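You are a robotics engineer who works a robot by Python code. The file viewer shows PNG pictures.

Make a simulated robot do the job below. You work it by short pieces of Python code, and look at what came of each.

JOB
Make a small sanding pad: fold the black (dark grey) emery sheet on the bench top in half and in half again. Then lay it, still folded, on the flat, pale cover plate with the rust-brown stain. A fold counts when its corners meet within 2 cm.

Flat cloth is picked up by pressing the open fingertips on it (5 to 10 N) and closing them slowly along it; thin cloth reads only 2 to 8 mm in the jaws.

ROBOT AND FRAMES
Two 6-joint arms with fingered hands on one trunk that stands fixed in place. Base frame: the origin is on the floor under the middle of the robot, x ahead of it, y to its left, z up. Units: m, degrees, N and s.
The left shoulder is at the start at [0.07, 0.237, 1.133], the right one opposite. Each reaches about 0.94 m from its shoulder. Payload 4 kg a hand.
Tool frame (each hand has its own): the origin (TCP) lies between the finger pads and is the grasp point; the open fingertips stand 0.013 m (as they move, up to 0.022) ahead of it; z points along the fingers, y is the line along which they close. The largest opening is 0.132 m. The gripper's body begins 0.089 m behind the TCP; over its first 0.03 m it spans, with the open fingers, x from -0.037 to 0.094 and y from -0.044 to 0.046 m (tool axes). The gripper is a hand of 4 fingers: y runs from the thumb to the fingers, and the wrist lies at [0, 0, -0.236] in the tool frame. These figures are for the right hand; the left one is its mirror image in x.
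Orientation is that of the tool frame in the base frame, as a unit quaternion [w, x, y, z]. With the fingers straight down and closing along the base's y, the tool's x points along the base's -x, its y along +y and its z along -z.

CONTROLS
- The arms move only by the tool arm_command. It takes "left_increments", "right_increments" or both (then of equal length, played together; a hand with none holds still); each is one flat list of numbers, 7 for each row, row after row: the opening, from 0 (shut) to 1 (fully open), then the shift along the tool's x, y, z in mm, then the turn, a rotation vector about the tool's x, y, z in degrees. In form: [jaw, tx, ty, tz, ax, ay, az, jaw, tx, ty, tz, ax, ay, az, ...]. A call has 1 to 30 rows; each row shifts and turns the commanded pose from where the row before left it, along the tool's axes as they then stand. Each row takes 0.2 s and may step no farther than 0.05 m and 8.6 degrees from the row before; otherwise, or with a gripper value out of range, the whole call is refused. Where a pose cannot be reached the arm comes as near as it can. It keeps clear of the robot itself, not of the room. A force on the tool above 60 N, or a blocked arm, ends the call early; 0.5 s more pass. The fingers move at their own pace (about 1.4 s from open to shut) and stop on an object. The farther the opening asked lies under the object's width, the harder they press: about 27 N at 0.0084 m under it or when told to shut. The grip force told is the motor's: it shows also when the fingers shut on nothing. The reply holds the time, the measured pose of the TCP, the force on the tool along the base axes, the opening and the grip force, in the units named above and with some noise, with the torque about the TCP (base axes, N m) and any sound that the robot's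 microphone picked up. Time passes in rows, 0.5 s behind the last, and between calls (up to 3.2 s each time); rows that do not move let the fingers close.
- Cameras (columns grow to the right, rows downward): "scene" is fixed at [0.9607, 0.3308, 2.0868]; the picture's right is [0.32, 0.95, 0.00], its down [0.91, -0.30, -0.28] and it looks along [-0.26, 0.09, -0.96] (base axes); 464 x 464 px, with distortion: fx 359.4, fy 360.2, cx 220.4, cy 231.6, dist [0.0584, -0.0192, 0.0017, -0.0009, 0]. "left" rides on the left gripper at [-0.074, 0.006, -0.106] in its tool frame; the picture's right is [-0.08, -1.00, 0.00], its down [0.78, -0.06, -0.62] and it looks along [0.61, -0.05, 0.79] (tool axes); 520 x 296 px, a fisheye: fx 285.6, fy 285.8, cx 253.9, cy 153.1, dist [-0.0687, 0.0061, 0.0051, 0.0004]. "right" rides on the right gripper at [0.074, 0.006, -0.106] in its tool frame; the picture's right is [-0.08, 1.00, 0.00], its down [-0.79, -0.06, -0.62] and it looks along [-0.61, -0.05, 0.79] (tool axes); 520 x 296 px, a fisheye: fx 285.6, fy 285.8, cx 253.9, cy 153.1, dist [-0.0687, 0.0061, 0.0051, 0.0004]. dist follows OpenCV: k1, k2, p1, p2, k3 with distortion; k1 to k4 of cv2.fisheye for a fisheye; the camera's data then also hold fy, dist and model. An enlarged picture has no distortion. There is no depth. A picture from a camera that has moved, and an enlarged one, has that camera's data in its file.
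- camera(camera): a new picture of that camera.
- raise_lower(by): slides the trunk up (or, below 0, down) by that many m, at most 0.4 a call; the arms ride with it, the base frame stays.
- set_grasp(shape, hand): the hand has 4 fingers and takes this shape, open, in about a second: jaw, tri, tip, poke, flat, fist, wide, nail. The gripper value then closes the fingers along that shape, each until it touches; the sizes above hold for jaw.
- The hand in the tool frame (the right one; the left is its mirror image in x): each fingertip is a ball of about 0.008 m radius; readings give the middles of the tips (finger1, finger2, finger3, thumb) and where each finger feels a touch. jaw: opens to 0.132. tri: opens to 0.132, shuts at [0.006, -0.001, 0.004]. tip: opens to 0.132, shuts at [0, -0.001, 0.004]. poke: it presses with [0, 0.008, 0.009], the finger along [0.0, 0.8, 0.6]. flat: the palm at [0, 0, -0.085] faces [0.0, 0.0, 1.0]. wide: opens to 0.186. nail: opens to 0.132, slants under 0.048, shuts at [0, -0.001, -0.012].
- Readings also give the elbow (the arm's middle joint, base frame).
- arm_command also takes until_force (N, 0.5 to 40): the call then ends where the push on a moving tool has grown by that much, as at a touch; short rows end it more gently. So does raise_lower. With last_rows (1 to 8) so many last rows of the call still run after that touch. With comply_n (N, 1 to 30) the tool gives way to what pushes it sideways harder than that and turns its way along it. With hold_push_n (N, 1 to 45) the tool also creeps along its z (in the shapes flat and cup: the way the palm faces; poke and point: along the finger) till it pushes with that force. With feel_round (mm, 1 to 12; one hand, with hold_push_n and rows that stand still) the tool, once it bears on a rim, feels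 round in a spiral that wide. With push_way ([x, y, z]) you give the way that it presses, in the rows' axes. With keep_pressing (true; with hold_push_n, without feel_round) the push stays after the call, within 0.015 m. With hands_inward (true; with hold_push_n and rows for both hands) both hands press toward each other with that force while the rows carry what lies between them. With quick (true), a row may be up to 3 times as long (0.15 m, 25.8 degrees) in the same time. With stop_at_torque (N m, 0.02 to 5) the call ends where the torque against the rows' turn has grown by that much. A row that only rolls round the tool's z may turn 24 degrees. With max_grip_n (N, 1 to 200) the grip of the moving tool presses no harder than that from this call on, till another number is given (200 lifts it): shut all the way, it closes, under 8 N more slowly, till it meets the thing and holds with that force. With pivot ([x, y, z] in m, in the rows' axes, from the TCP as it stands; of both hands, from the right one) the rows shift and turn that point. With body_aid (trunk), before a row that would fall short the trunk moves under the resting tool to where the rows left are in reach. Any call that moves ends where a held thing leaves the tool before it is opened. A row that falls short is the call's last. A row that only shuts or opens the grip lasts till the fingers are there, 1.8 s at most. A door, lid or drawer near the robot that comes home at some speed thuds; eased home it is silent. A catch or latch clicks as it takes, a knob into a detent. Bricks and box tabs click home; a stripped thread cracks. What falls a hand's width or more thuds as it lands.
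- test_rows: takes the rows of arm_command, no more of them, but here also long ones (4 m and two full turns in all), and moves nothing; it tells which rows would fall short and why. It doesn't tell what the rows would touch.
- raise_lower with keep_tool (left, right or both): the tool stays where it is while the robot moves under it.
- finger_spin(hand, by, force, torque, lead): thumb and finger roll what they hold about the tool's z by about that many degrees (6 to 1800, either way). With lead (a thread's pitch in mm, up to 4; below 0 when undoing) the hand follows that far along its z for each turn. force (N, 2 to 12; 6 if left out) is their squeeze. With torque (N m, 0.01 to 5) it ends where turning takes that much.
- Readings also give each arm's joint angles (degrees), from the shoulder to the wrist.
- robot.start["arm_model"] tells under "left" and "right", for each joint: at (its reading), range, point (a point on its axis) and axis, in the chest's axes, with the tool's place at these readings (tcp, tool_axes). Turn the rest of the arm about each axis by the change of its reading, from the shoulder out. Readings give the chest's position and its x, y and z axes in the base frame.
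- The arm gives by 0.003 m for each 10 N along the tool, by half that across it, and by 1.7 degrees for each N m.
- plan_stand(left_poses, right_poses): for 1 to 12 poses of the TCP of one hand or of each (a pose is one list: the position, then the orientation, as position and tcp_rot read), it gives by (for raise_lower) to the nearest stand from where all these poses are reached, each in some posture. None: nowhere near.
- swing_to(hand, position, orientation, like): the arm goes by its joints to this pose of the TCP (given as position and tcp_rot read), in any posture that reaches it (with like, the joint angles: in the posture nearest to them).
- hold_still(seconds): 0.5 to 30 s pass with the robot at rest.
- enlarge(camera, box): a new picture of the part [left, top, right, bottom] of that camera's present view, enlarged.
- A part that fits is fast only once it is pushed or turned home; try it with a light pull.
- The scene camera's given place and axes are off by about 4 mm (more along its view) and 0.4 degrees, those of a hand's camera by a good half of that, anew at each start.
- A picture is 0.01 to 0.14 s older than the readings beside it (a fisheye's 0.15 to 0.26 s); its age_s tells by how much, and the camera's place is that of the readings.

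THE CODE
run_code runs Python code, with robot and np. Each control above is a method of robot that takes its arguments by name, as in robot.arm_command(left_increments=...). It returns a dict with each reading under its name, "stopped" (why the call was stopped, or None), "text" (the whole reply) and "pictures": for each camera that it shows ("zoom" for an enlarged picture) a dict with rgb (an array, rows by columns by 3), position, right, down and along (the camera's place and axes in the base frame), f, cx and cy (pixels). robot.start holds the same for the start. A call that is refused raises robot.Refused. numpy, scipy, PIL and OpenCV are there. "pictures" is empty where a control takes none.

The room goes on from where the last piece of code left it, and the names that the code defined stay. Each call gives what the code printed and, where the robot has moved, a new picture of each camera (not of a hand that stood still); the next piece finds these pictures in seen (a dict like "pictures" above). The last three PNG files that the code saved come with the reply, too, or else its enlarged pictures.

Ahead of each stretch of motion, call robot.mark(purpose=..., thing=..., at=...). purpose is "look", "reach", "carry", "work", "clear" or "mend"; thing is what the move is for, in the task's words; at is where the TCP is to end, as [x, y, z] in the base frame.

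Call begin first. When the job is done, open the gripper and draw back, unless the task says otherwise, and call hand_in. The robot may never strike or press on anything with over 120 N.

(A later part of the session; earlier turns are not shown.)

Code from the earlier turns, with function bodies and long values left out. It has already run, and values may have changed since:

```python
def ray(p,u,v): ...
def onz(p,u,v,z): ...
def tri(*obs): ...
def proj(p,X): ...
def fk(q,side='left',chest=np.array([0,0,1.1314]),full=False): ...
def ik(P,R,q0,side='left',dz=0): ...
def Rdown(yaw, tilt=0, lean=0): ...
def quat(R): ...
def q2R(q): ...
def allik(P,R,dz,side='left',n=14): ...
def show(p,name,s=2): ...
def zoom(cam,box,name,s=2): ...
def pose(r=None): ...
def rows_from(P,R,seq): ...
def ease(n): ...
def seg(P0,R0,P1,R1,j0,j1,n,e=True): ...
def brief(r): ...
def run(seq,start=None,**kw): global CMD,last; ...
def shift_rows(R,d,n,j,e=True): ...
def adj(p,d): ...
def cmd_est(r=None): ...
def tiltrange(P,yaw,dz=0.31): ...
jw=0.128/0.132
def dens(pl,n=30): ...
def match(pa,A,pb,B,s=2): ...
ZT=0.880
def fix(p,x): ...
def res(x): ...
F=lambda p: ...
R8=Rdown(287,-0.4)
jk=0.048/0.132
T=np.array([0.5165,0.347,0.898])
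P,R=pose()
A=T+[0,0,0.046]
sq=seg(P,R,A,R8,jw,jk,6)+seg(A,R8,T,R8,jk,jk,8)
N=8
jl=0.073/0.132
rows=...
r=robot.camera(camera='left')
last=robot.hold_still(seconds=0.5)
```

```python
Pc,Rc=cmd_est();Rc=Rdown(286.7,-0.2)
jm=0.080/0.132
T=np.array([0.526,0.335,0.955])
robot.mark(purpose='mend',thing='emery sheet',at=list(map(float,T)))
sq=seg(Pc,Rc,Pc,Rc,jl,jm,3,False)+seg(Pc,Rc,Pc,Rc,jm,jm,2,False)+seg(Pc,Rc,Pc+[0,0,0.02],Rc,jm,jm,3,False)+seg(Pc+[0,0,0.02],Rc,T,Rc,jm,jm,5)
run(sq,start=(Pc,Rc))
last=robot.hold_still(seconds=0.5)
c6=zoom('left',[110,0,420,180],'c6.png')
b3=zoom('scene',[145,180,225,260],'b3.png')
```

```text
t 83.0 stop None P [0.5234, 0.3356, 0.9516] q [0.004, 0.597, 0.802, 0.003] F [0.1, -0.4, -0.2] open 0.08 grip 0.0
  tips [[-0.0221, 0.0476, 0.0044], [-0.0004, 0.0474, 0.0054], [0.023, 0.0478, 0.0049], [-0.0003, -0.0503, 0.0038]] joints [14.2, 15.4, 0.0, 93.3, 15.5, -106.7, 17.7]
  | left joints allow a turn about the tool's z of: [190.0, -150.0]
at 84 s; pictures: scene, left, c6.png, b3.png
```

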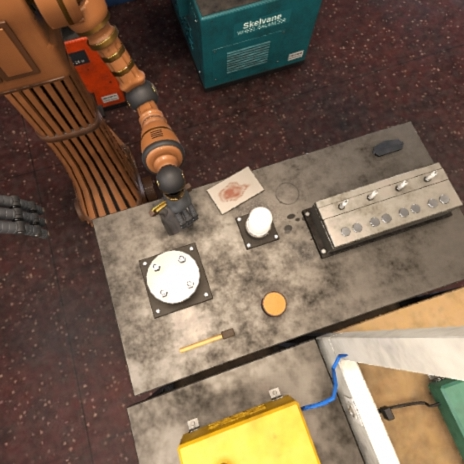

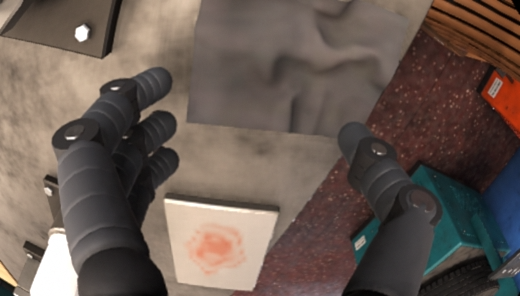

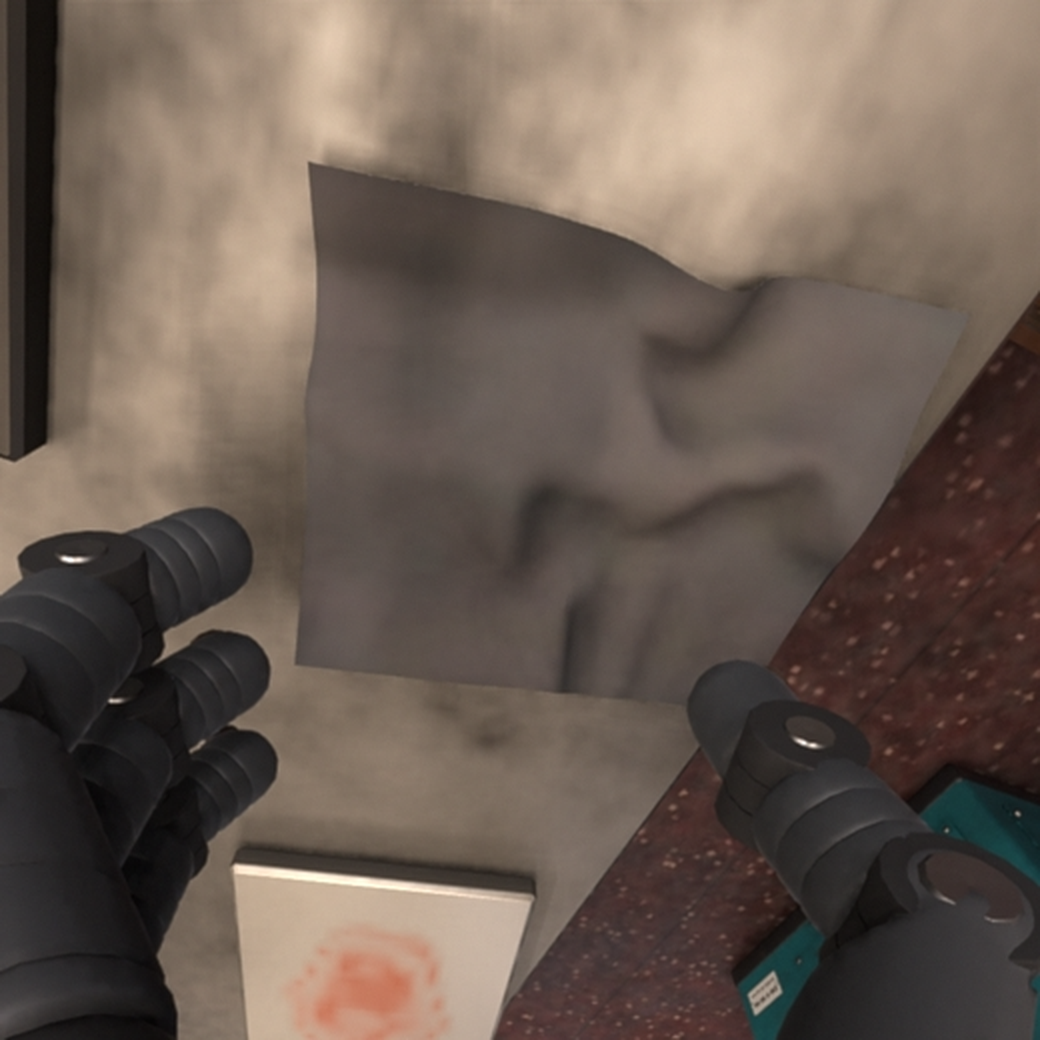

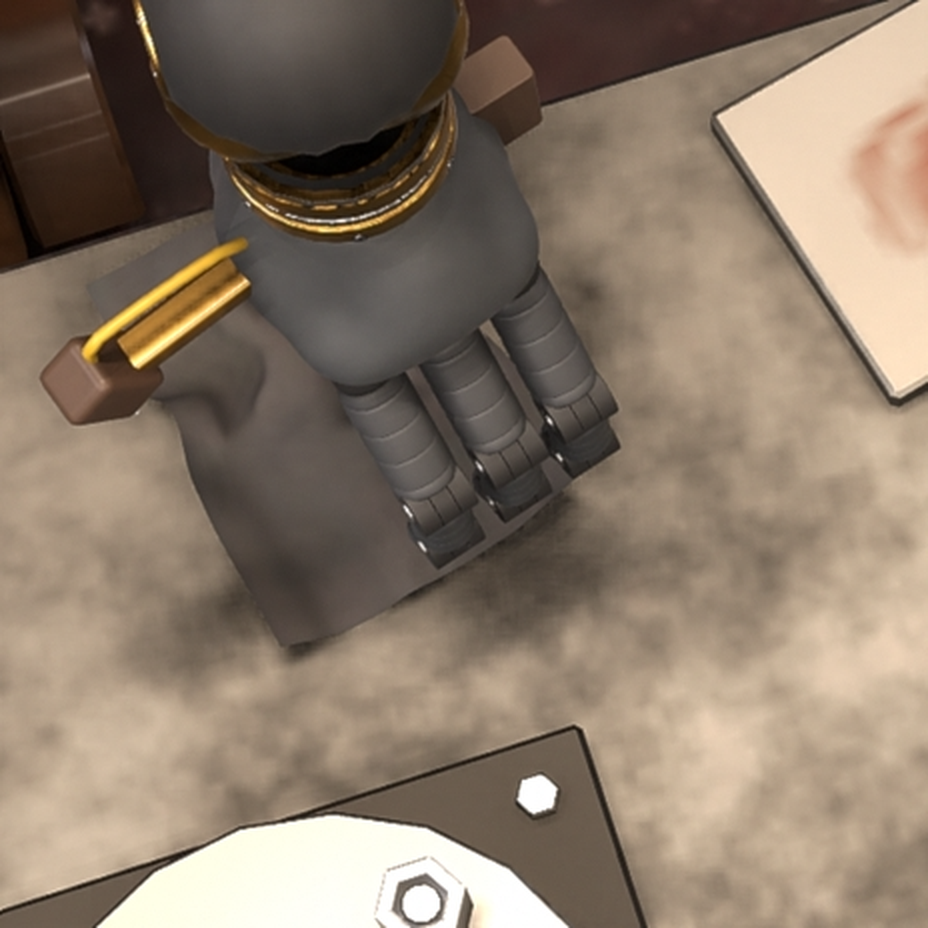

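```python
b3a=adj(b3,[-.009,.004,0])
for f in (lambda p:p,F):
    print('FR',tri((b3a,284/2,648/2),(f(c6),308/2,161/2)),'NR',tri((b3a,87/2,288/2),(f(c6),968/2,313/2)))
    for n,(u,v) in dict(FL=(296,664),lm=(565,692),le=(690,704),n1=(770,660),n2=(850,555),n3=(900,470),fm=(308,400)).items():
        print(n,[onz(f(c6),u/2,v/2,z) for z in (.882,.895)])
    print('bench edge',onz(f(c6),1039/2,292/2,ZT),onz(f(c6),520/2,990/2,ZT))
d3=zoom('right',[330,0,430,10],'d3.png')
```

```text
FR (array([0.5796, 0.2743, 0.8856]), [0.0006, 0.0006]) NR (array([0.4632, 0.2515, 0.9157]), [0.0009, 0.0009])
FL [array([0.5571, 0.3874, 0.882 ]), array([0.5565, 0.3786, 0.895 ])]
lm [array([0.4804, 0.3678, 0.882 ]), array([0.4854, 0.3604, 0.895 ])]
le [array([0.4436, 0.358 , 0.882 ]), array([0.4513, 0.3513, 0.895 ])]
n1 [array([0.4305, 0.3364, 0.882 ]), array([0.4392, 0.3313, 0.895 ])]
n2 [array([0.4303, 0.3022, 0.882 ]), array([0.4389, 0.2996, 0.895 ])]
n3 [array([0.4334, 0.2803, 0.882 ]), array([0.4419, 0.2793, 0.895 ])]
fm [array([0.5702, 0.3168, 0.882 ]), array([0.5687, 0.3131, 0.895 ])]
bench edge [0.4307 0.2403 0.88  ] [0.4298 0.5163 0.88  ]
FR (array([0.5838, 0.2726, 0.8975]), [0.0017, 0.0017]) NR (array([0.4561, 0.2466, 0.8977]), [0.0027, 0.0027])
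FL [array([0.5611, 0.3886, 0.882 ]), array([0.5607, 0.3794, 0.895 ])]
lm [array([0.4819, 0.3664, 0.882 ]), array([0.4871, 0.3587, 0.895 ])]
le [array([0.444 , 0.3553, 0.882 ]), array([0.4519, 0.3484, 0.895 ])]
n1 [array([0.4312, 0.3324, 0.882 ]), array([0.4401, 0.3272, 0.895 ])]
n2 [array([0.4322, 0.297 , 0.882 ]), array([0.441 , 0.2943, 0.895 ])]
n3 [array([0.4362, 0.2744, 0.882 ]), array([0.4447, 0.2734, 0.895 ])]
fm [array([0.576, 0.315, 0.882]), array([0.5745, 0.311 , 0.895 ])]
bench edge [0.4349 0.2335 0.88  ] [0.424  0.5239 0.88  ]
at 84 s; pictures: d3.png
```

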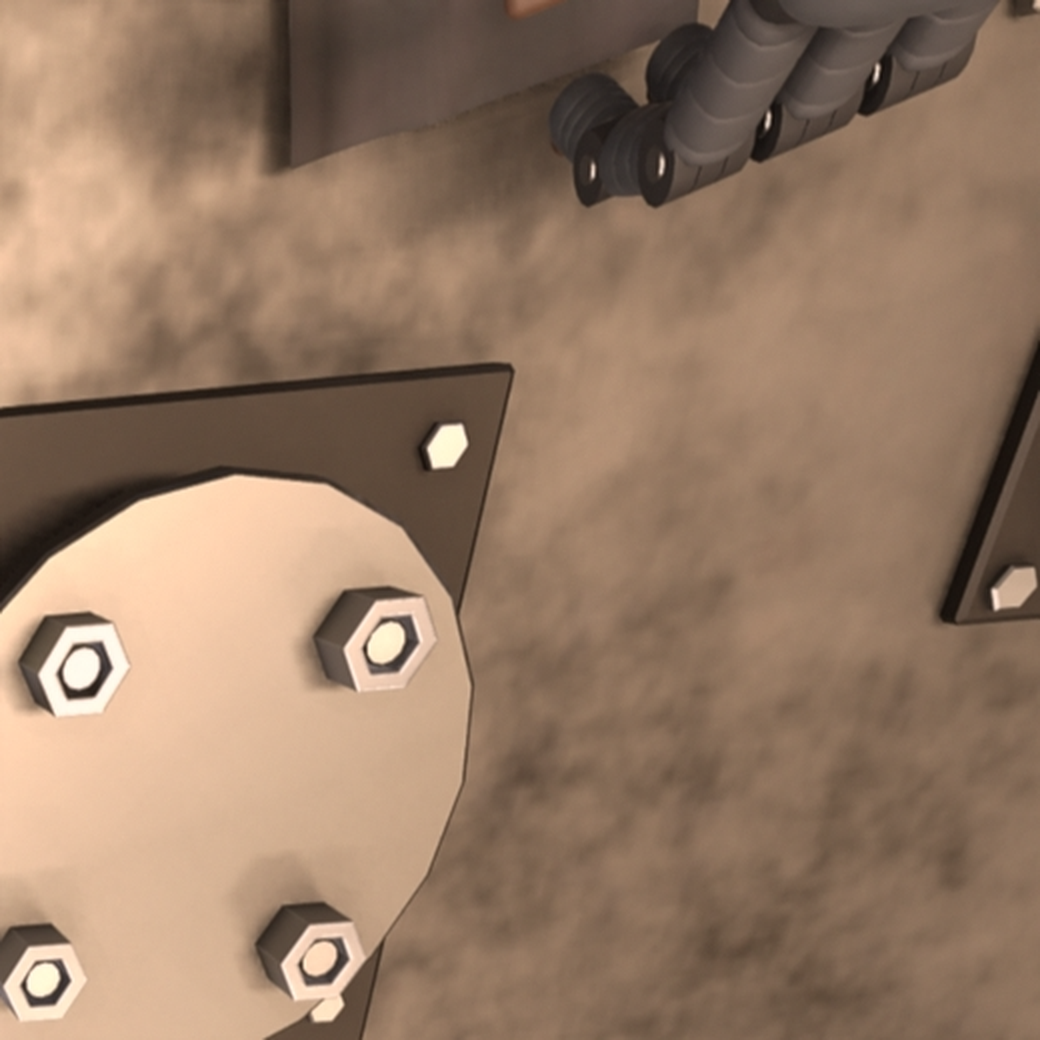

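```python
th=12.5;dv=np.array([np.cos(np.radians(th)),np.sin(np.radians(th)),0]);H=np.array([0.5025,0.3148,0])
def pinpose(Fc,yaw,tilt,w):
    R=Rdown(yaw,tilt);return np.array(Fc)-R@np.array([0,0.008+w/2,0.005]),R,w/0.132
F0=H+0.008*dv+[0,0,0.890]
Tp,Rp,jp=pinpose(F0,270+th,0,0.080)
robot.mark(purpose='reach',thing='emery sheet',at=list(map(float,Tp)))
P,R=pose()
A=Tp+[0,0,0.035]
run(seg(P,R,A,Rp,jp,jp,6)+seg(A,Rp,Tp+[0,0,-0.003],Rp,jp,jp,7))
print(last['left_ft_torque'])
c6=zoom('left',[60,0,460,220],'c6.png')
b3=zoom('scene',[140,170,220,250],'b3.png')
```

```text
t 86.4 stop None P [0.4613, 0.3049, 0.894] q [0.001, 0.625, 0.78, 0.002] F [0.8, 0.4, 3.7] open 0.08 grip 0.0
  tips [[-0.0221, 0.0476, 0.0044], [0.0007, 0.0482, 0.0051], [0.023, 0.0478, 0.0049], [-0.0003, -0.0503, 0.0038]] joints [3.1, 11.6, 0.0, 98.2, 11.8, -100.9, 14.3]
  | left joints allow a turn about the tool's z of: [180.0, -150.0]
[0.02, -0.22, 0.05]
at 86 s; pictures: scene, left, c6.png, b3.png
```

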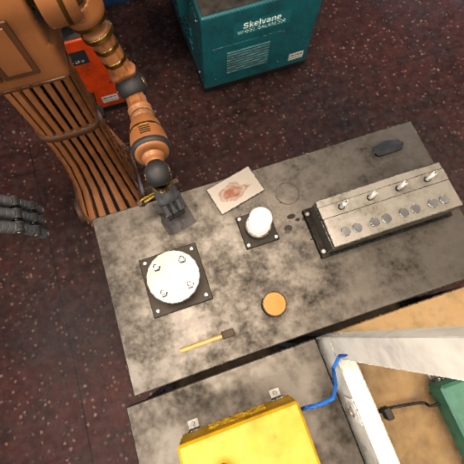

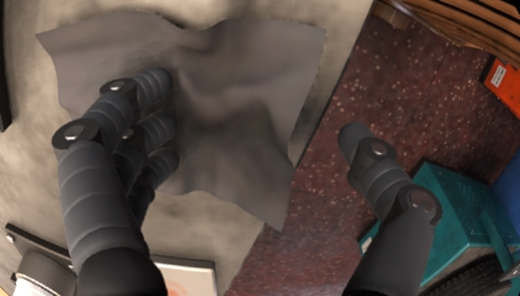

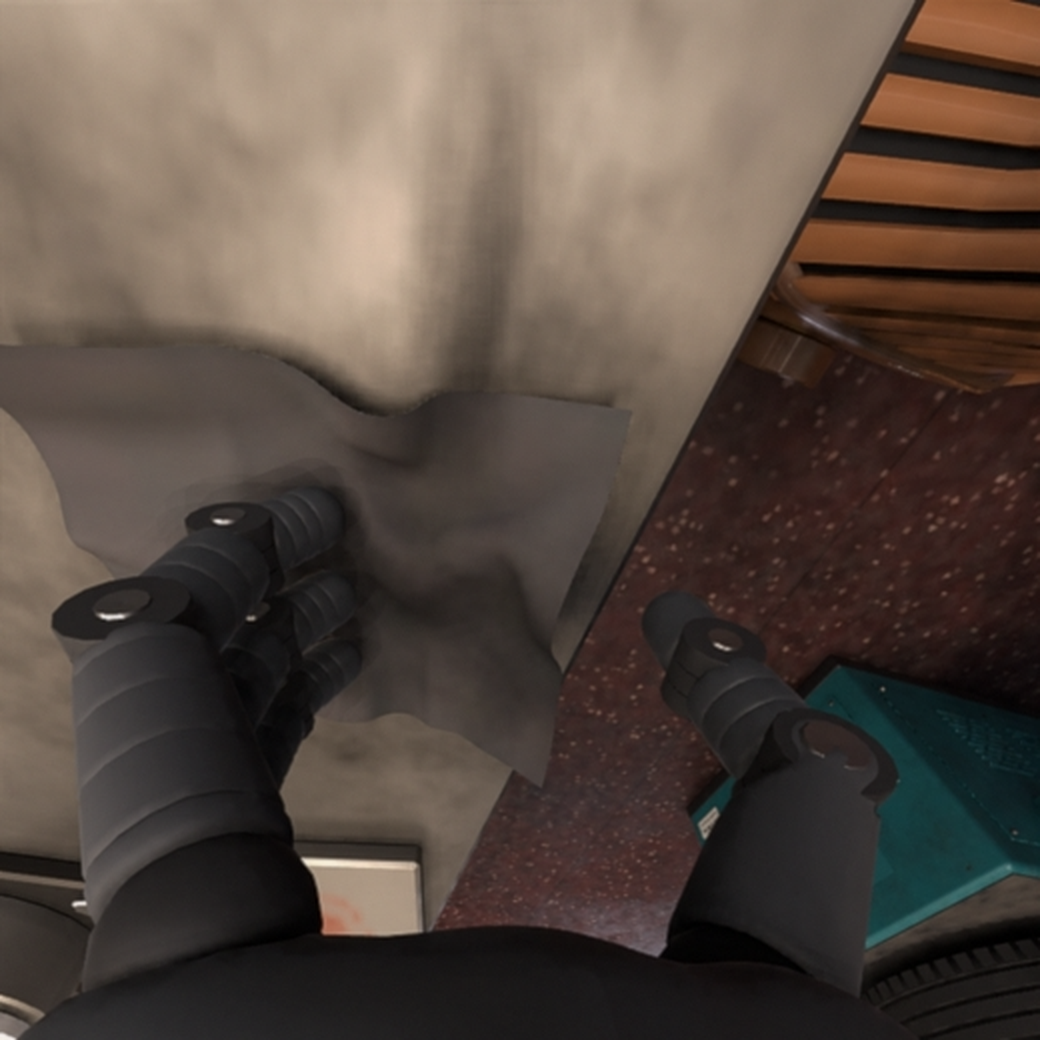

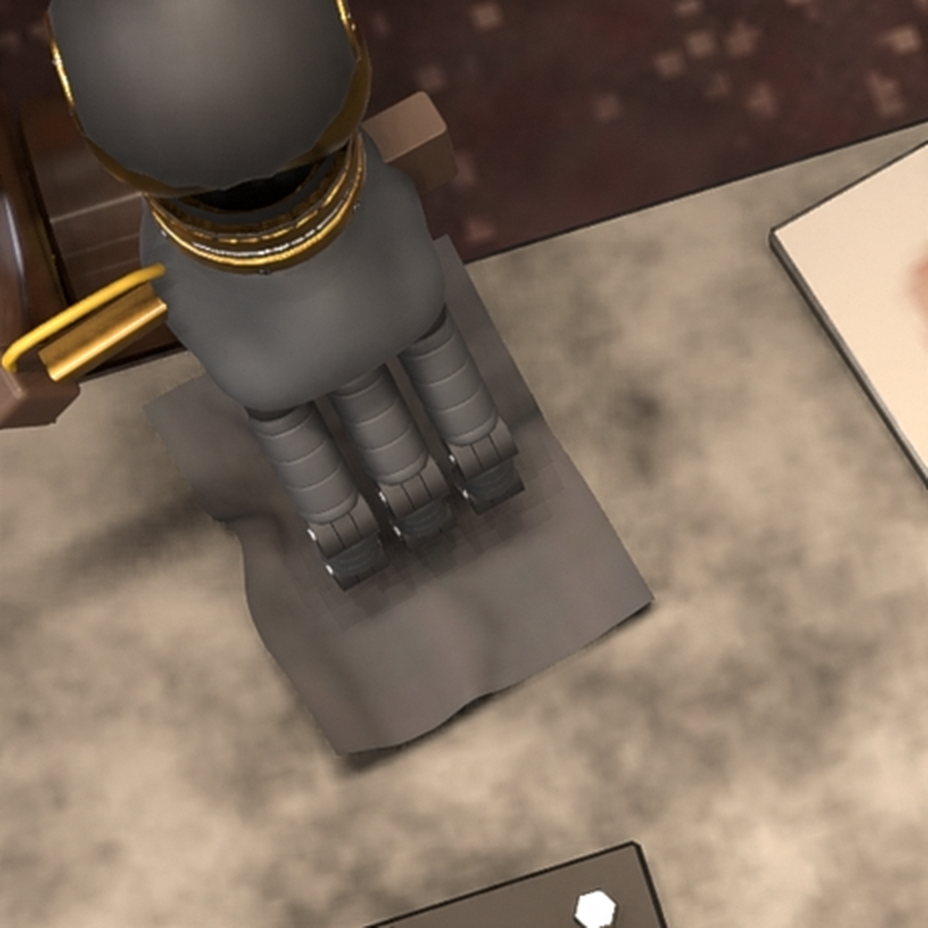

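```python
def H287(p): return adj(p,0.0035*dv)
b3a=adj(b3,[-.006,.004,0]);c6a=H287(c6);L=H287(seen['left'])
P,R=pose();Fm=P+R@np.array(last['left_fingertips'][1]);nv=np.array([-dv[1],dv[0],0])
def uv(X): X=np.array(X);return np.array([(X-Fm)@dv,(X-Fm)@nv,X[2]-ZT]).round(4)
for n,t in dict(NR=tri((b3a,143/2,407/2),(c6a,632/2,409/2)),NL=tri((b3a,447/2,237/2),(c6a,542/2,787/2)),FR=tri((b3a,343/2,754/2),(L,35,34))).items(): print(n,t,uv(t[0]))
print('FL',uv(onz(b3a,653/2,597/2,.885)),'far mid',uv(onz(b3a,490/2,693/2,.888)))
for z in (.882,.89,.9): print('near mid',z,uv(onz(c6a,562/2,612/2,z)),uv(onz(c6a,590/2,550/2,z)))
print('bench edge',uv(onz(c6a,598/2,610/2,ZT)),onz(c6a,598/2,610/2,ZT))
for t in last['left_fingertips']: print(proj(c6a,P+R@np.array(t))*2)
```

```text
NR (array([0.4546, 0.2488, 0.8903]), [0.002, 0.002]) [-0.0669 -0.0541  0.0103]
NL (array([0.4378, 0.3513, 0.908 ]), [0.0022, 0.0022]) [-0.0611  0.0496  0.028 ]
FR (array([0.5825, 0.276 , 0.8952]), [0.0007, 0.0007]) [ 0.0639 -0.0552  0.0152]
FL [0.0658 0.0481 0.005 ] far mid [ 0.0677 -0.009   0.008 ]
near mid 0.882 [-0.0643  0.0036  0.002 ] [-0.0684 -0.0165  0.002 ]
near mid 0.89 [-0.0626 -0.0016  0.01  ] [-0.0664 -0.0204  0.01  ]
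near mid 0.9 [-0.0604 -0.0082  0.02  ] [-0.0639 -0.0253  0.02  ]
bench edge [-0.0752  0.0034  0.    ] [0.4341 0.3031 0.88  ]
[318.5292 519.8118]
[329.008  599.0059]
[339.8489 663.2222]
[691.4726 622.5202]
at 86 s; pictures: none, as the robot has not moved
```

```python
Pc,Rc=CMD
T2=Pc+0.0065*dv
robot.mark(purpose='reach',thing='emery sheet',at=list(map(float,T2)))
sq=seg(Pc,Rc,Pc+[0,0,0.016]+0.001*dv,Rc,jp,jp,3,False)+seg(Pc+[0,0,0.016]+0.001*dv,Rc,T2+[0,0,0.016],Rc,jp,jp,1,False)+seg(T2+[0,0,0.016],Rc,T2+[0,0,-0.001],Rc,jp,jp,4)
run(sq,start=CMD)
robot.mark(purpose='work',thing='emery sheet',at=list(map(float,T2-0.036*dv)))
last=robot.arm_command(left_increments=[jp,0,0,0,0,0,0]+shift_rows(Rc,-0.036*dv,7,jp),hold_push_n=10);brief(last);print(last['left_ft_torque'])
c6=zoom('left',[20,0,460,220],'c6.png')
b3=zoom('scene',[140,170,220,250],'b3.png')
```

```text
t 88.4 stop None P [0.4695, 0.3075, 0.8945] q [0.002, 0.626, 0.78, 0.004] F [-0.8, 0.3, 5.6] open 0.0799 grip 0.0
  tips [[-0.0221, 0.0476, 0.0044], [0.0007, 0.0482, 0.0051], [0.023, 0.0478, 0.0049], [-0.0003, -0.0503, 0.0038]] joints [4.2, 11.6, 0.0, 96.8, 11.6, -100.6, 14.0]
  | left joints allow a turn about the tool's z of: [180.0, -150.0]
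t 90.4 stop None P [0.4358, 0.2982, 0.8934] q [0.007, 0.625, 0.781, 0.009] F [2.0, 0.6, 11.0] open 0.0805 grip 0.1
  tips [[-0.0221, 0.0476, 0.0044], [0.0001, 0.0478, 0.0046], [0.0238, 0.0472, 0.0055], [-0.0003, -0.0503, 0.0038]] joints [-1.7, 11.5, 0.0, 103.5, 11.4, -100.3, 15.3]
  | left joints allow a turn about the tool's z of: [180.0, -150.0]
[0.12, -0.55, 0.01]
at 90 s; pictures: scene, left, c6.png, b3.png
```

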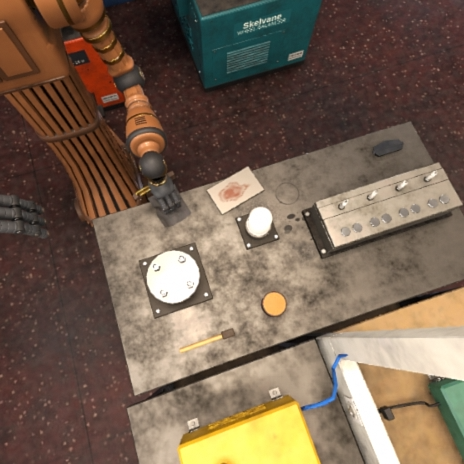

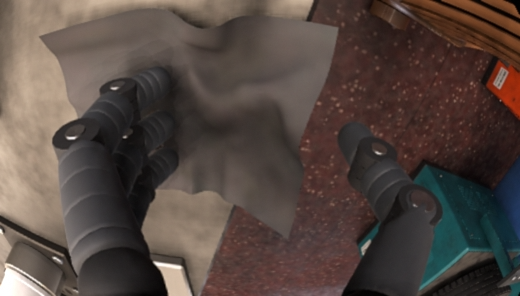

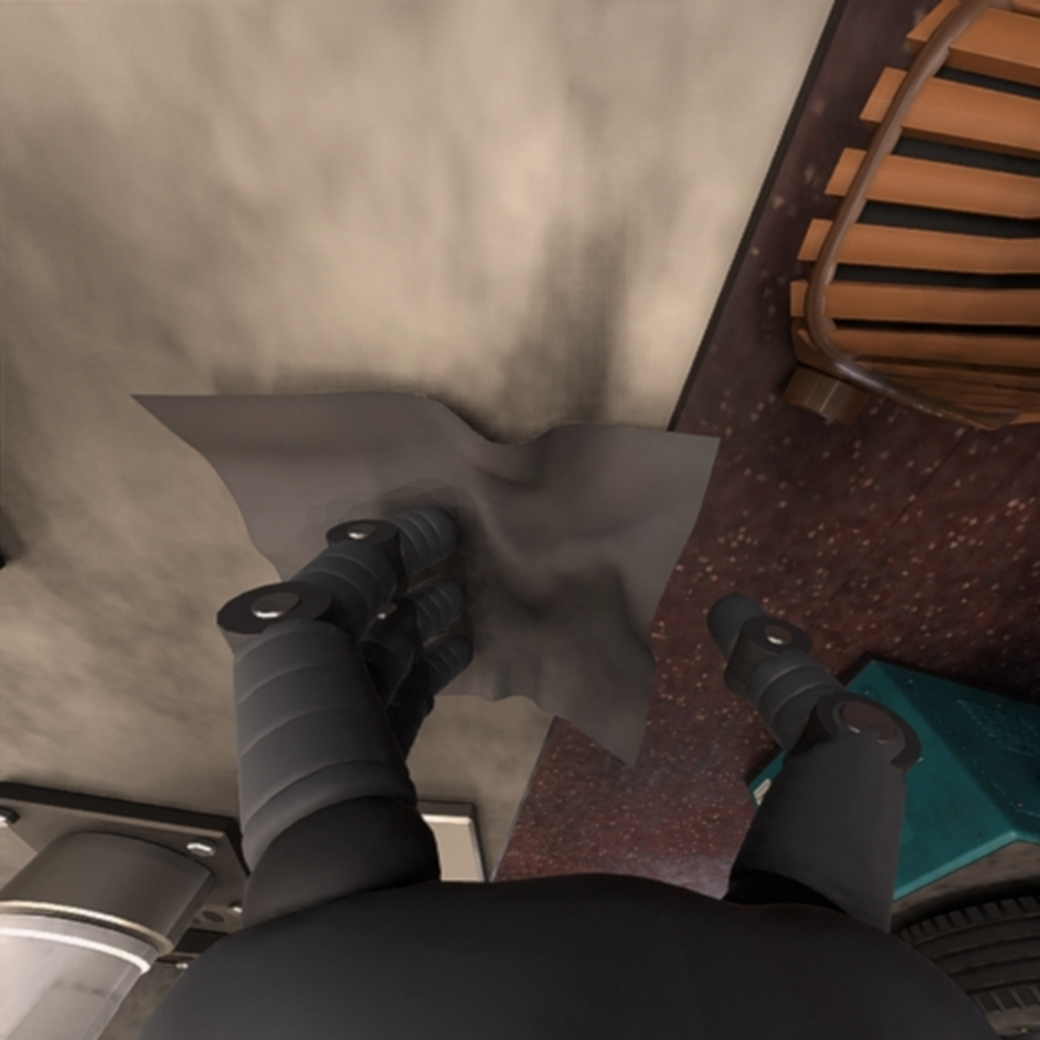

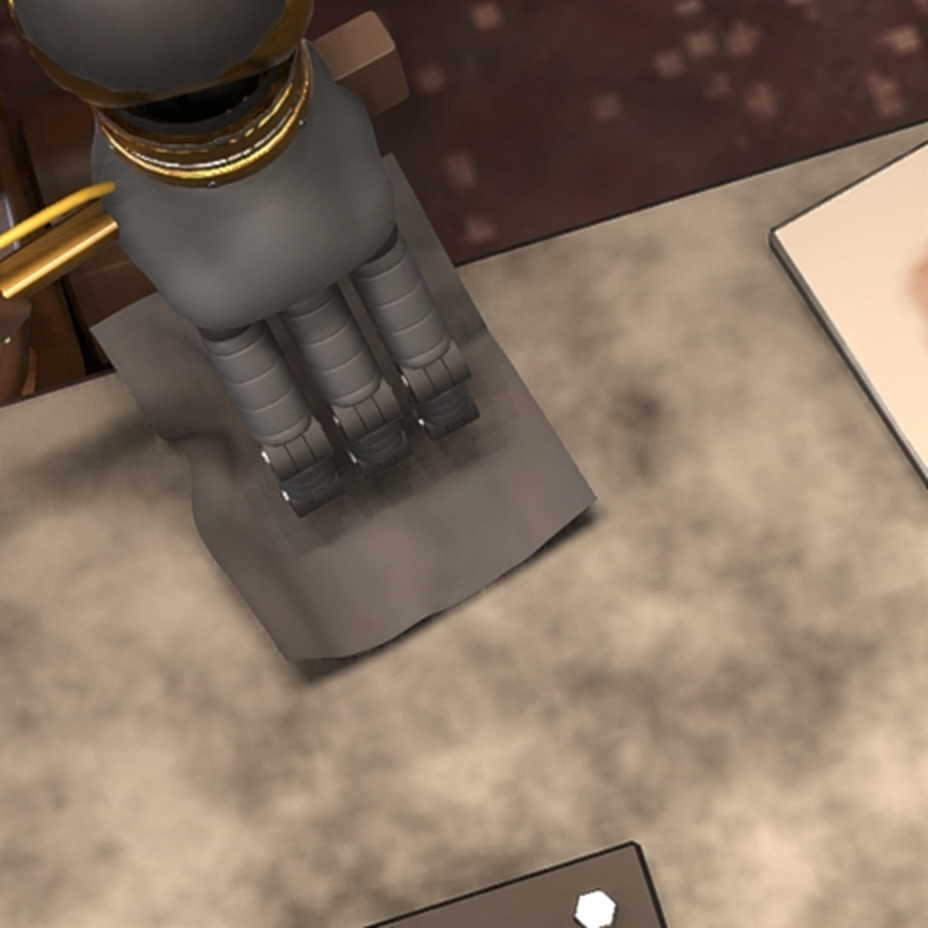

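```python
b3a=adj(b3,[-.006,.004,0]);c6a=H287(c6)
P,R=pose();Fm=P+R@np.array(last['left_fingertips'][1]);print(Fm)
for n,t in dict(NR=tri((b3a,90/2,328/2),(c6a,720/2,437/2)),NL=tri((b3a,393/2,153/2),(c6a,636/2,769/2)),FR=tri((b3a,286/2,659/2),(c6a,131/2,395/2))).items(): print(n,t,uv(t[0]))
print('FL',uv(onz(b3a,597/2,497/2,.89)),'far mid',uv(onz(b3a,440/2,612/2,.886)))
for z in (.882,.89,.9): print('near mid',z,uv(onz(c6a,650/2,625/2,z)),uv(onz(c6a,675/2,560/2,z)))
print('bench edge',uv(onz(c6a,668/2,428/2,ZT)),uv(onz(c6a,555/2,718/2,ZT)))
print(cmd_est())
```

```text
[0.4825 0.3088 0.8899]
NR (array([0.4255, 0.2402, 0.8911]), [0.0014, 0.0014]) [-0.0705 -0.0546  0.0111]
NL (array([0.4083, 0.3436, 0.9119]), [0.0017, 0.0017]) [-0.0649  0.05    0.0319]
FR (array([0.5506, 0.2688, 0.9005]), [0.0011, 0.0011]) [ 0.0578 -0.0538  0.0205]
FL [0.0577 0.0505 0.01  ] far mid [ 0.0638 -0.0078  0.006 ]
near mid 0.882 [-0.0672  0.0091  0.002 ] [-0.0704 -0.0164  0.002 ]
near mid 0.89 [-0.0653  0.0035  0.01  ] [-0.0683 -0.0202  0.01  ]
near mid 0.9 [-0.063  -0.0035  0.02  ] [-0.0657 -0.0251  0.02  ]
bench edge [-0.0608 -0.0526  0.    ] [-0.0357  0.0638  0.    ]
(array([0.4355, 0.2981, 0.8901]), array([[-0.2189,  0.9757,  0.0059],
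       [ 0.9757,  0.2189,  0.0017],
       [ 0.0004,  0.0061, -1.    ]]))
at 90 s; pictures: none, as the robot has not moved
```

```python
L=seen['left'];P,R=pose()
def toolpt(u,v,x):
    o,d=ray(L,u,v);o=R.T@(o-P);d=R.T@d;o=np.array([-0.074,0.006,-0.106])
    return ((o+d*(x-o[0])/d[0])*1000).round(1)
for w,fd,fp,ft,td,tp,tt in [(132,(90,88),(73,134),(108,82),(407,150),(412,198),(395,140)),(80,(115,88),(72,134),(156,82),(377,148),(423,202),(352,136)),(54,(138,84),(87,126),(185,84),(357,147),(410,193),(326,135)),(31,(163,81),(104,125),(212,85),(337,143),(398,188),(304,131)),(12,(184,81),(123,121),(233,86),(319,141),(384,184),(287,130))]:
    print(w,'finger tip',toolpt(*ft,-.023),'dist',toolpt(*fd,-.033),'prox',toolpt(*fp,-.034),'| thumb tip',toolpt(*tt,0),'dist',toolpt(*td,-.011),'prox',toolpt(*tp,-.012))
def maxtilt(P,yaw,dz=0.311):
    for t in range(0,90,3):
        q,e=ik(np.array(P),Rdown(yaw,t),[10,12,0,95,12,-100,14+(yaw-282)],dz=dz)
        if e>.003: return t-3
    return 90
for yaw in (190,220,250,282,310,340,370): print(yaw,maxtilt((.47,.305,.895),yaw),maxtilt((.50,.305,.895),yaw))
```

```text
132 finger tip [-23.   71.7   7.2] dist [-33.   64.8 -19.9] prox [-34.   53.2 -51.2] | thumb tip [  0.  -76.5   8.2] dist [-11.  -67.9 -16. ] prox [-12.  -55.3 -46.7]
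80 finger tip [-23.   46.    6.4] dist [-33.   53.  -20.5] prox [-34.   53.6 -51.2] | thumb tip [  0.  -49.6   8. ] dist [-11.  -51.2 -16.4] prox [-12.  -59.7 -48.8]
54 finger tip [-23.   32.    4.7] dist [-33.   44.7 -17.3] prox [-34.   50.3 -47. ] | thumb tip [  0.  -35.1   6.9] dist [-11.  -41.3 -16.9] prox [-12.  -55.4 -44.2]
31 finger tip [-23.   20.1   4.7] dist [-33.   35.7 -14.7] prox [-34.   44.7 -46.3] | thumb tip [  0.  -24.2   8.9] dist [-11.  -32.7 -15.1] prox [-12.  -50.9 -41.6]
12 finger tip [-23.   11.1   4.7] dist [-33.   27.8 -14.4] prox [-34.   39.4 -43.9] | thumb tip [  0.  -15.7   8.6] dist [-11.  -25.  -14.7] prox [-12.  -45.3 -39.7]
190 84 75
220 63 57
250 18 27
282 18 27
310 33 45
340 63 57
370 84 78
at 90 s; pictures: none, as the robot has not moved
```

```python
from scipy.interpolate import PchipInterpolator
def keyseq(keys,ns):
    # keys: (Fx,Fy,Fz,yaw,tilt,w); ns rows per leg
    t=np.r_[0,np.cumsum(ns)];K=np.array(keys,float)
    tt=np.r_[-1,t,t[-1]+1];KK=np.vstack([K[0],K,K[-1]])
    f=PchipInterpolator(tt,KK,axis=0)
    return [pinpose(k[:3],k[3],k[4],k[5]) for k in f(np.arange(1,t[-1]+1))]
Pc,Rc=cmd_est()
Fc=Pc+Rc@np.array([0,0.048,0.005]);print(Fc)
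F1=Fc-0.021*dv;F1[2]=0.8858
K0=[*Fc,282.5,-0.3,0.080];K1=[*(0.2*Fc+0.8*F1),282.5,-24,0.072];K2=[*F1,282.5,-30,0.041]
sq=keyseq([K0,K1,K2],[6,5])
robot.mark(purpose='work',thing='emery sheet',at=list(map(float,sq[-1][0])))
print(robot.test_rows(left_increments=rows_from(Pc,Rc,sq))['text'])
run(sq,start=(Pc,Rc));print(last['left_ft_torque'])
c6=zoom('left',[20,0,460,220],'c6.png')
b3=zoom('scene',[135,165,215,245],'b3.png')
```

```text
[0.4824 0.3086 0.8854]
every row is in reach
left fingertips at the last pose, as now bent (base frame): [[0.481, 0.286, 0.894], [0.476, 0.309, 0.893], [0.471, 0.331, 0.893], [0.393, 0.29, 0.847]]
t 93.1 stop None P [0.4338, 0.299, 0.8761] q [0.162, 0.604, 0.754, 0.2] F [0.6, -0.7, 4.9] open 0.0443 grip 1.4
  tips [[-0.0226, 0.0315, 0.0056], [0.0002, 0.0315, 0.0048], [0.0228, 0.0313, 0.0051], [0.0003, -0.0305, 0.0036]] joints [-20.2, 8.5, 0.0, 112.6, -0.6, -63.5, 17.6]
  | left joints allow a turn about the tool's z of: [190.0, -150.0]
[-0.01, -0.17, -0.01]
at 93 s; pictures: scene, left, c6.png, b3.png
```

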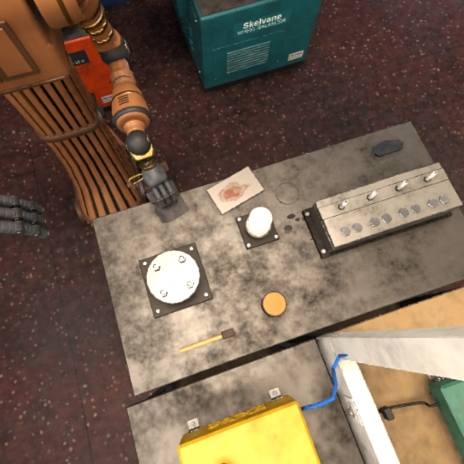

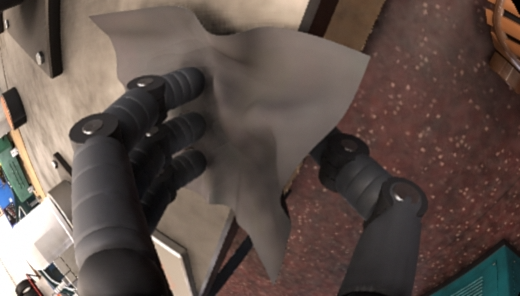

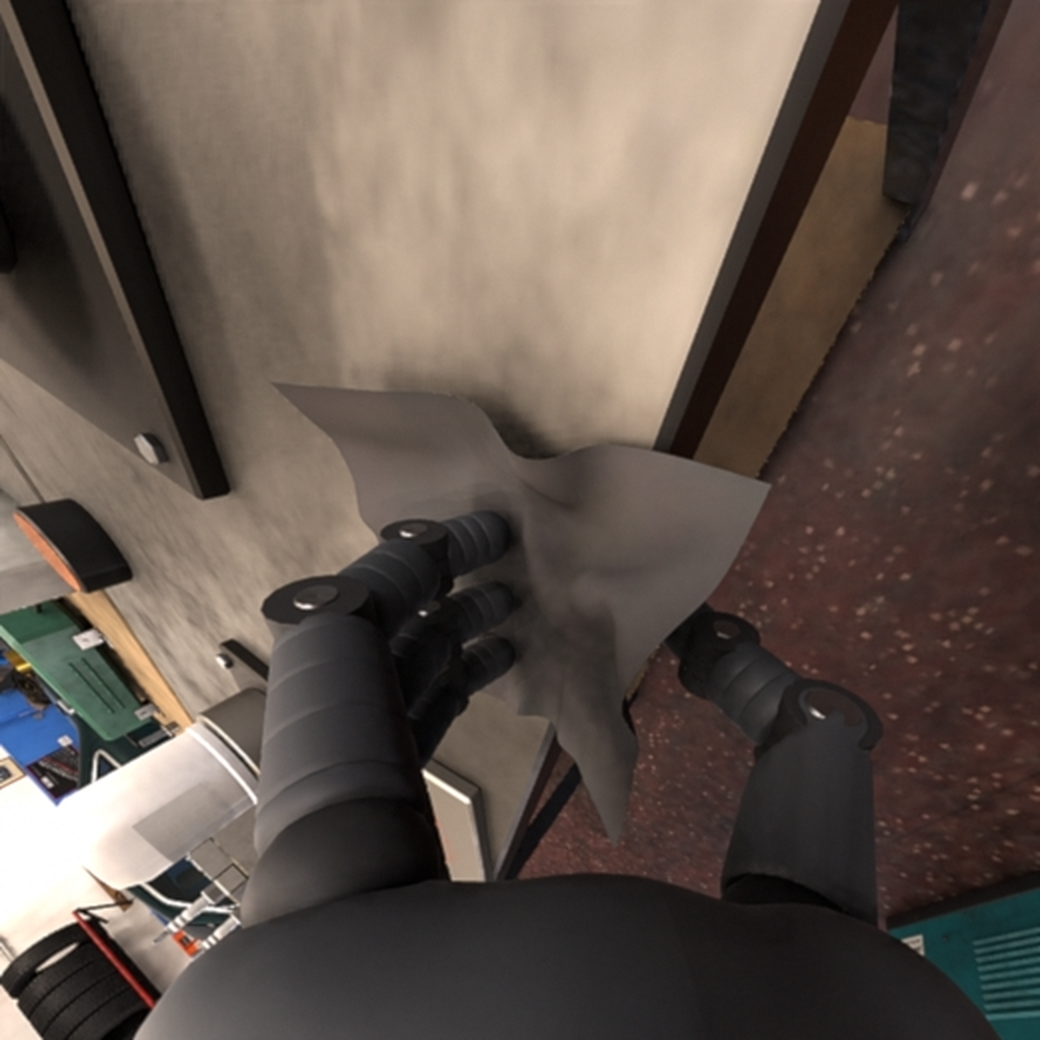

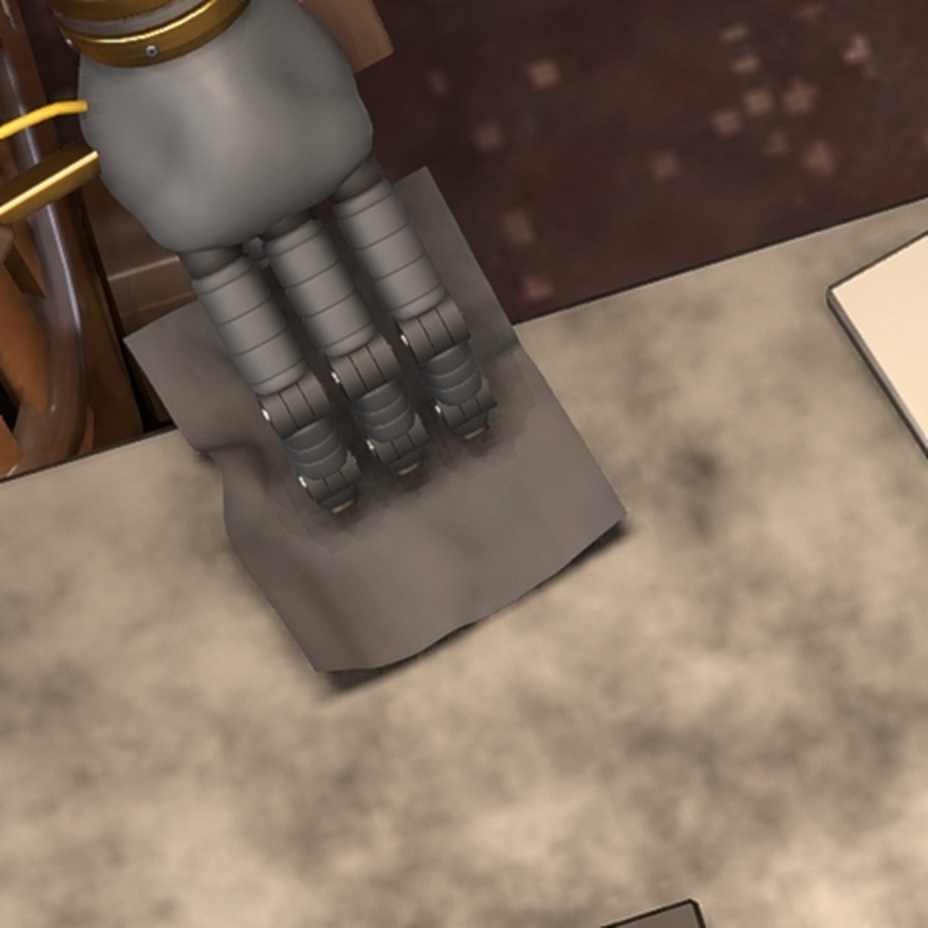

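```python
F2=F1+0.004*dv;F2[2]=0.8852;F3=F1+0.016*dv;F3[2]=0.8858
K3=[*F2,282.5,-2,0.040];K4=[*F3,282.5,14,0.028]
sq=keyseq([K2,K3,K4],[8,6])
robot.mark(purpose='work',thing='emery sheet',at=list(map(float,sq[-1][0])))
print(robot.test_rows(left_increments=rows_from(*CMD,sq))['text'])
run(sq,start=CMD);print(last['left_ft_torque'])
c6=zoom('left',[20,0,460,220],'c6.png')
b3=zoom('scene',[135,165,215,245],'b3.png')
```

```text
every row is in reach
left fingertips at the last pose, as now bent (base frame): [[0.49, 0.288, 0.882], [0.485, 0.311, 0.882], [0.48, 0.333, 0.882], [0.427, 0.298, 0.898]]
t 96.4 stop None P [0.4549, 0.3033, 0.8972] q [-0.078, 0.62, 0.775, -0.097] F [-0.6, 0.9, 7.4] open 0.0256 grip 0.1
  tips [[-0.0217, 0.0187, 0.0041], [-0.0001, 0.0184, 0.0041], [0.0232, 0.0185, 0.004], [-0.0002, -0.0222, 0.0036]] joints [11.6, 11.3, 0.0, 86.9, 14.3, -112.6, 12.8]
  | left joints allow a turn about the tool's z of: [180.0, -160.0]
[0.03, -0.08, -0.02]
at 97 s; pictures: scene, left, c6.png, b3.png
```

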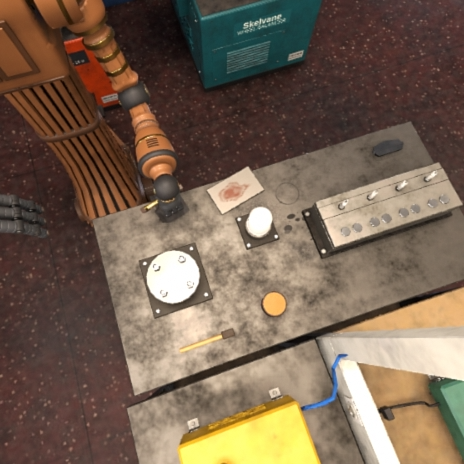

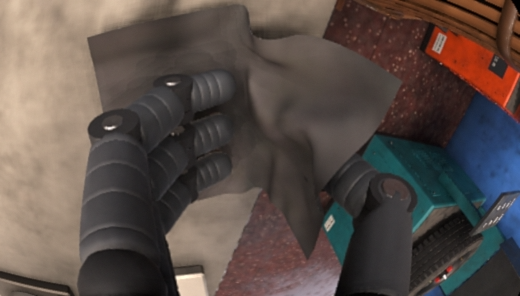

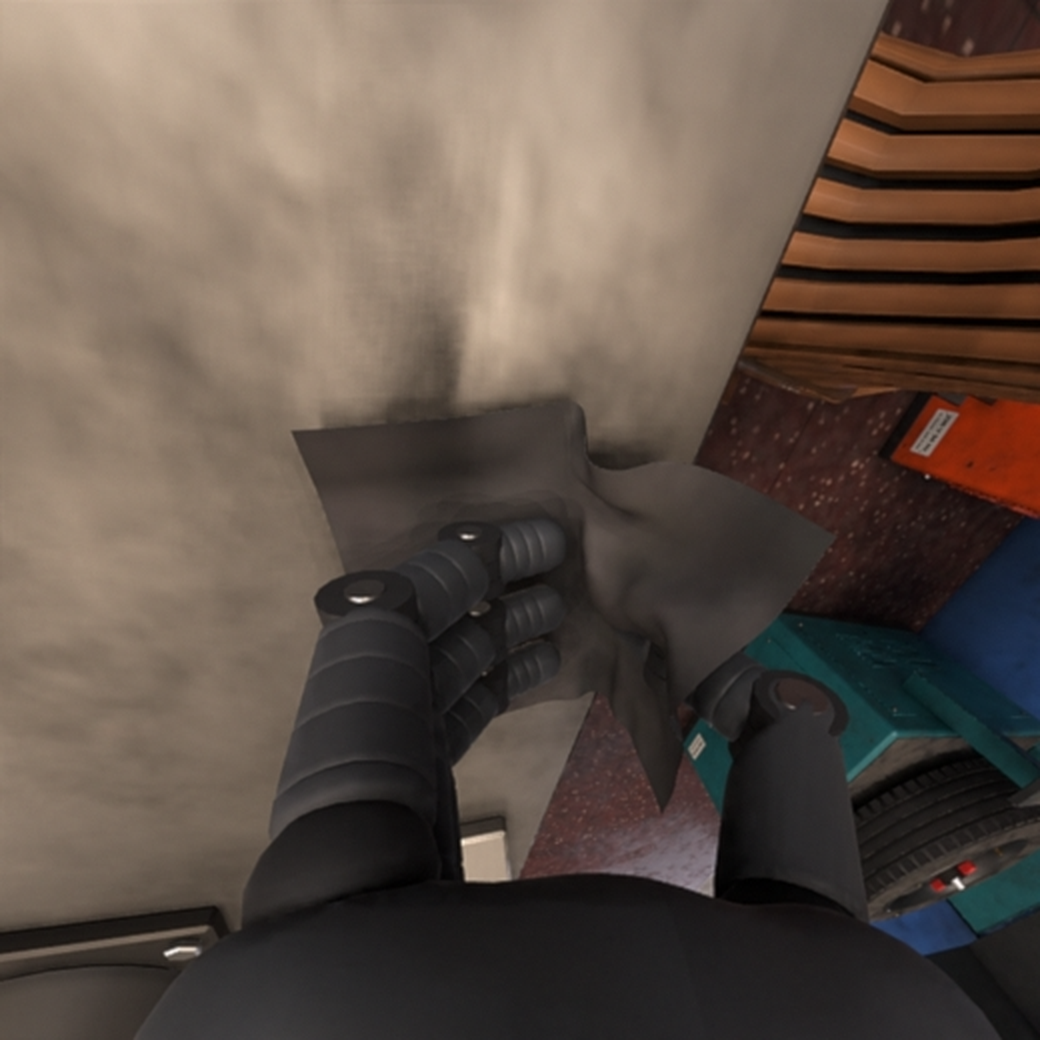

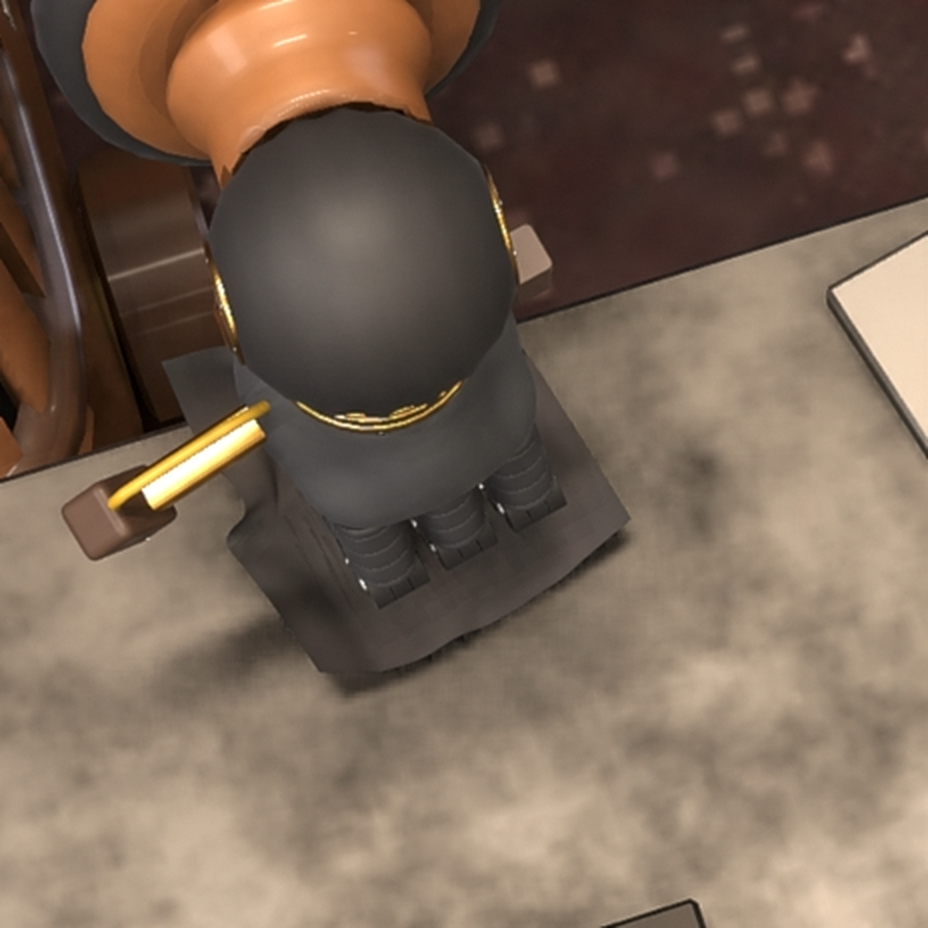

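```python
b3a=adj(b3,[-.006,.004,0]);c6a=H287(c6)
P,R=pose();Fm=P+R@np.array(last['left_fingertips'][1]);print(Fm)
for n,t in dict(NR=tri((b3a,162/2,360/2),(c6a,835/2,538/2)),FR=tri((b3a,318/2,670/2),(c6a,291/2,430/2)),valley=tri((b3a,229/2,541/2),(c6a,572/2,402/2)),crest=tri((b3a,246/2,512/2),(c6a,590/2,462/2))).items(): print(n,t,uv(t[0]))
print('FL',uv(onz(b3a,630/2,519/2,.89)))
for z in (.885,.895): print('left hinge',uv(onz(c6a,592/2,692/2,z)))
for z in (.92,.93,.94): print('NL',uv(onz(c6a,665/2,812/2,z)))
c7=zoom('left',[170,0,400,270],'c7.png')
```

```text
[0.4713 0.3069 0.8887]
NR (array([0.4472, 0.2512, 0.951 ]), [0.0008, 0.0008]) [-0.0356 -0.0492  0.071 ]
FR (array([0.5339, 0.2663, 0.9016]), [0.0019, 0.0019]) [ 0.0523 -0.0532  0.0216]
valley (array([0.476 , 0.25  , 0.8773]), [0.0021, 0.0021]) [-0.0078 -0.0566 -0.0027]
crest (array([0.4775, 0.2585, 0.9041]), [0.0034, 0.0034]) [-0.0045 -0.0486  0.0241]
FL [0.0552 0.0493 0.01  ]
left hinge [-0.0227  0.0498  0.005 ]
left hinge [-0.019   0.0391  0.015 ]
NL [-0.0508  0.0942  0.04  ]
NL [-0.0418  0.0731  0.05  ]
NL [-0.0329  0.0521  0.06  ]
at 97 s; pictures: c7.png
```

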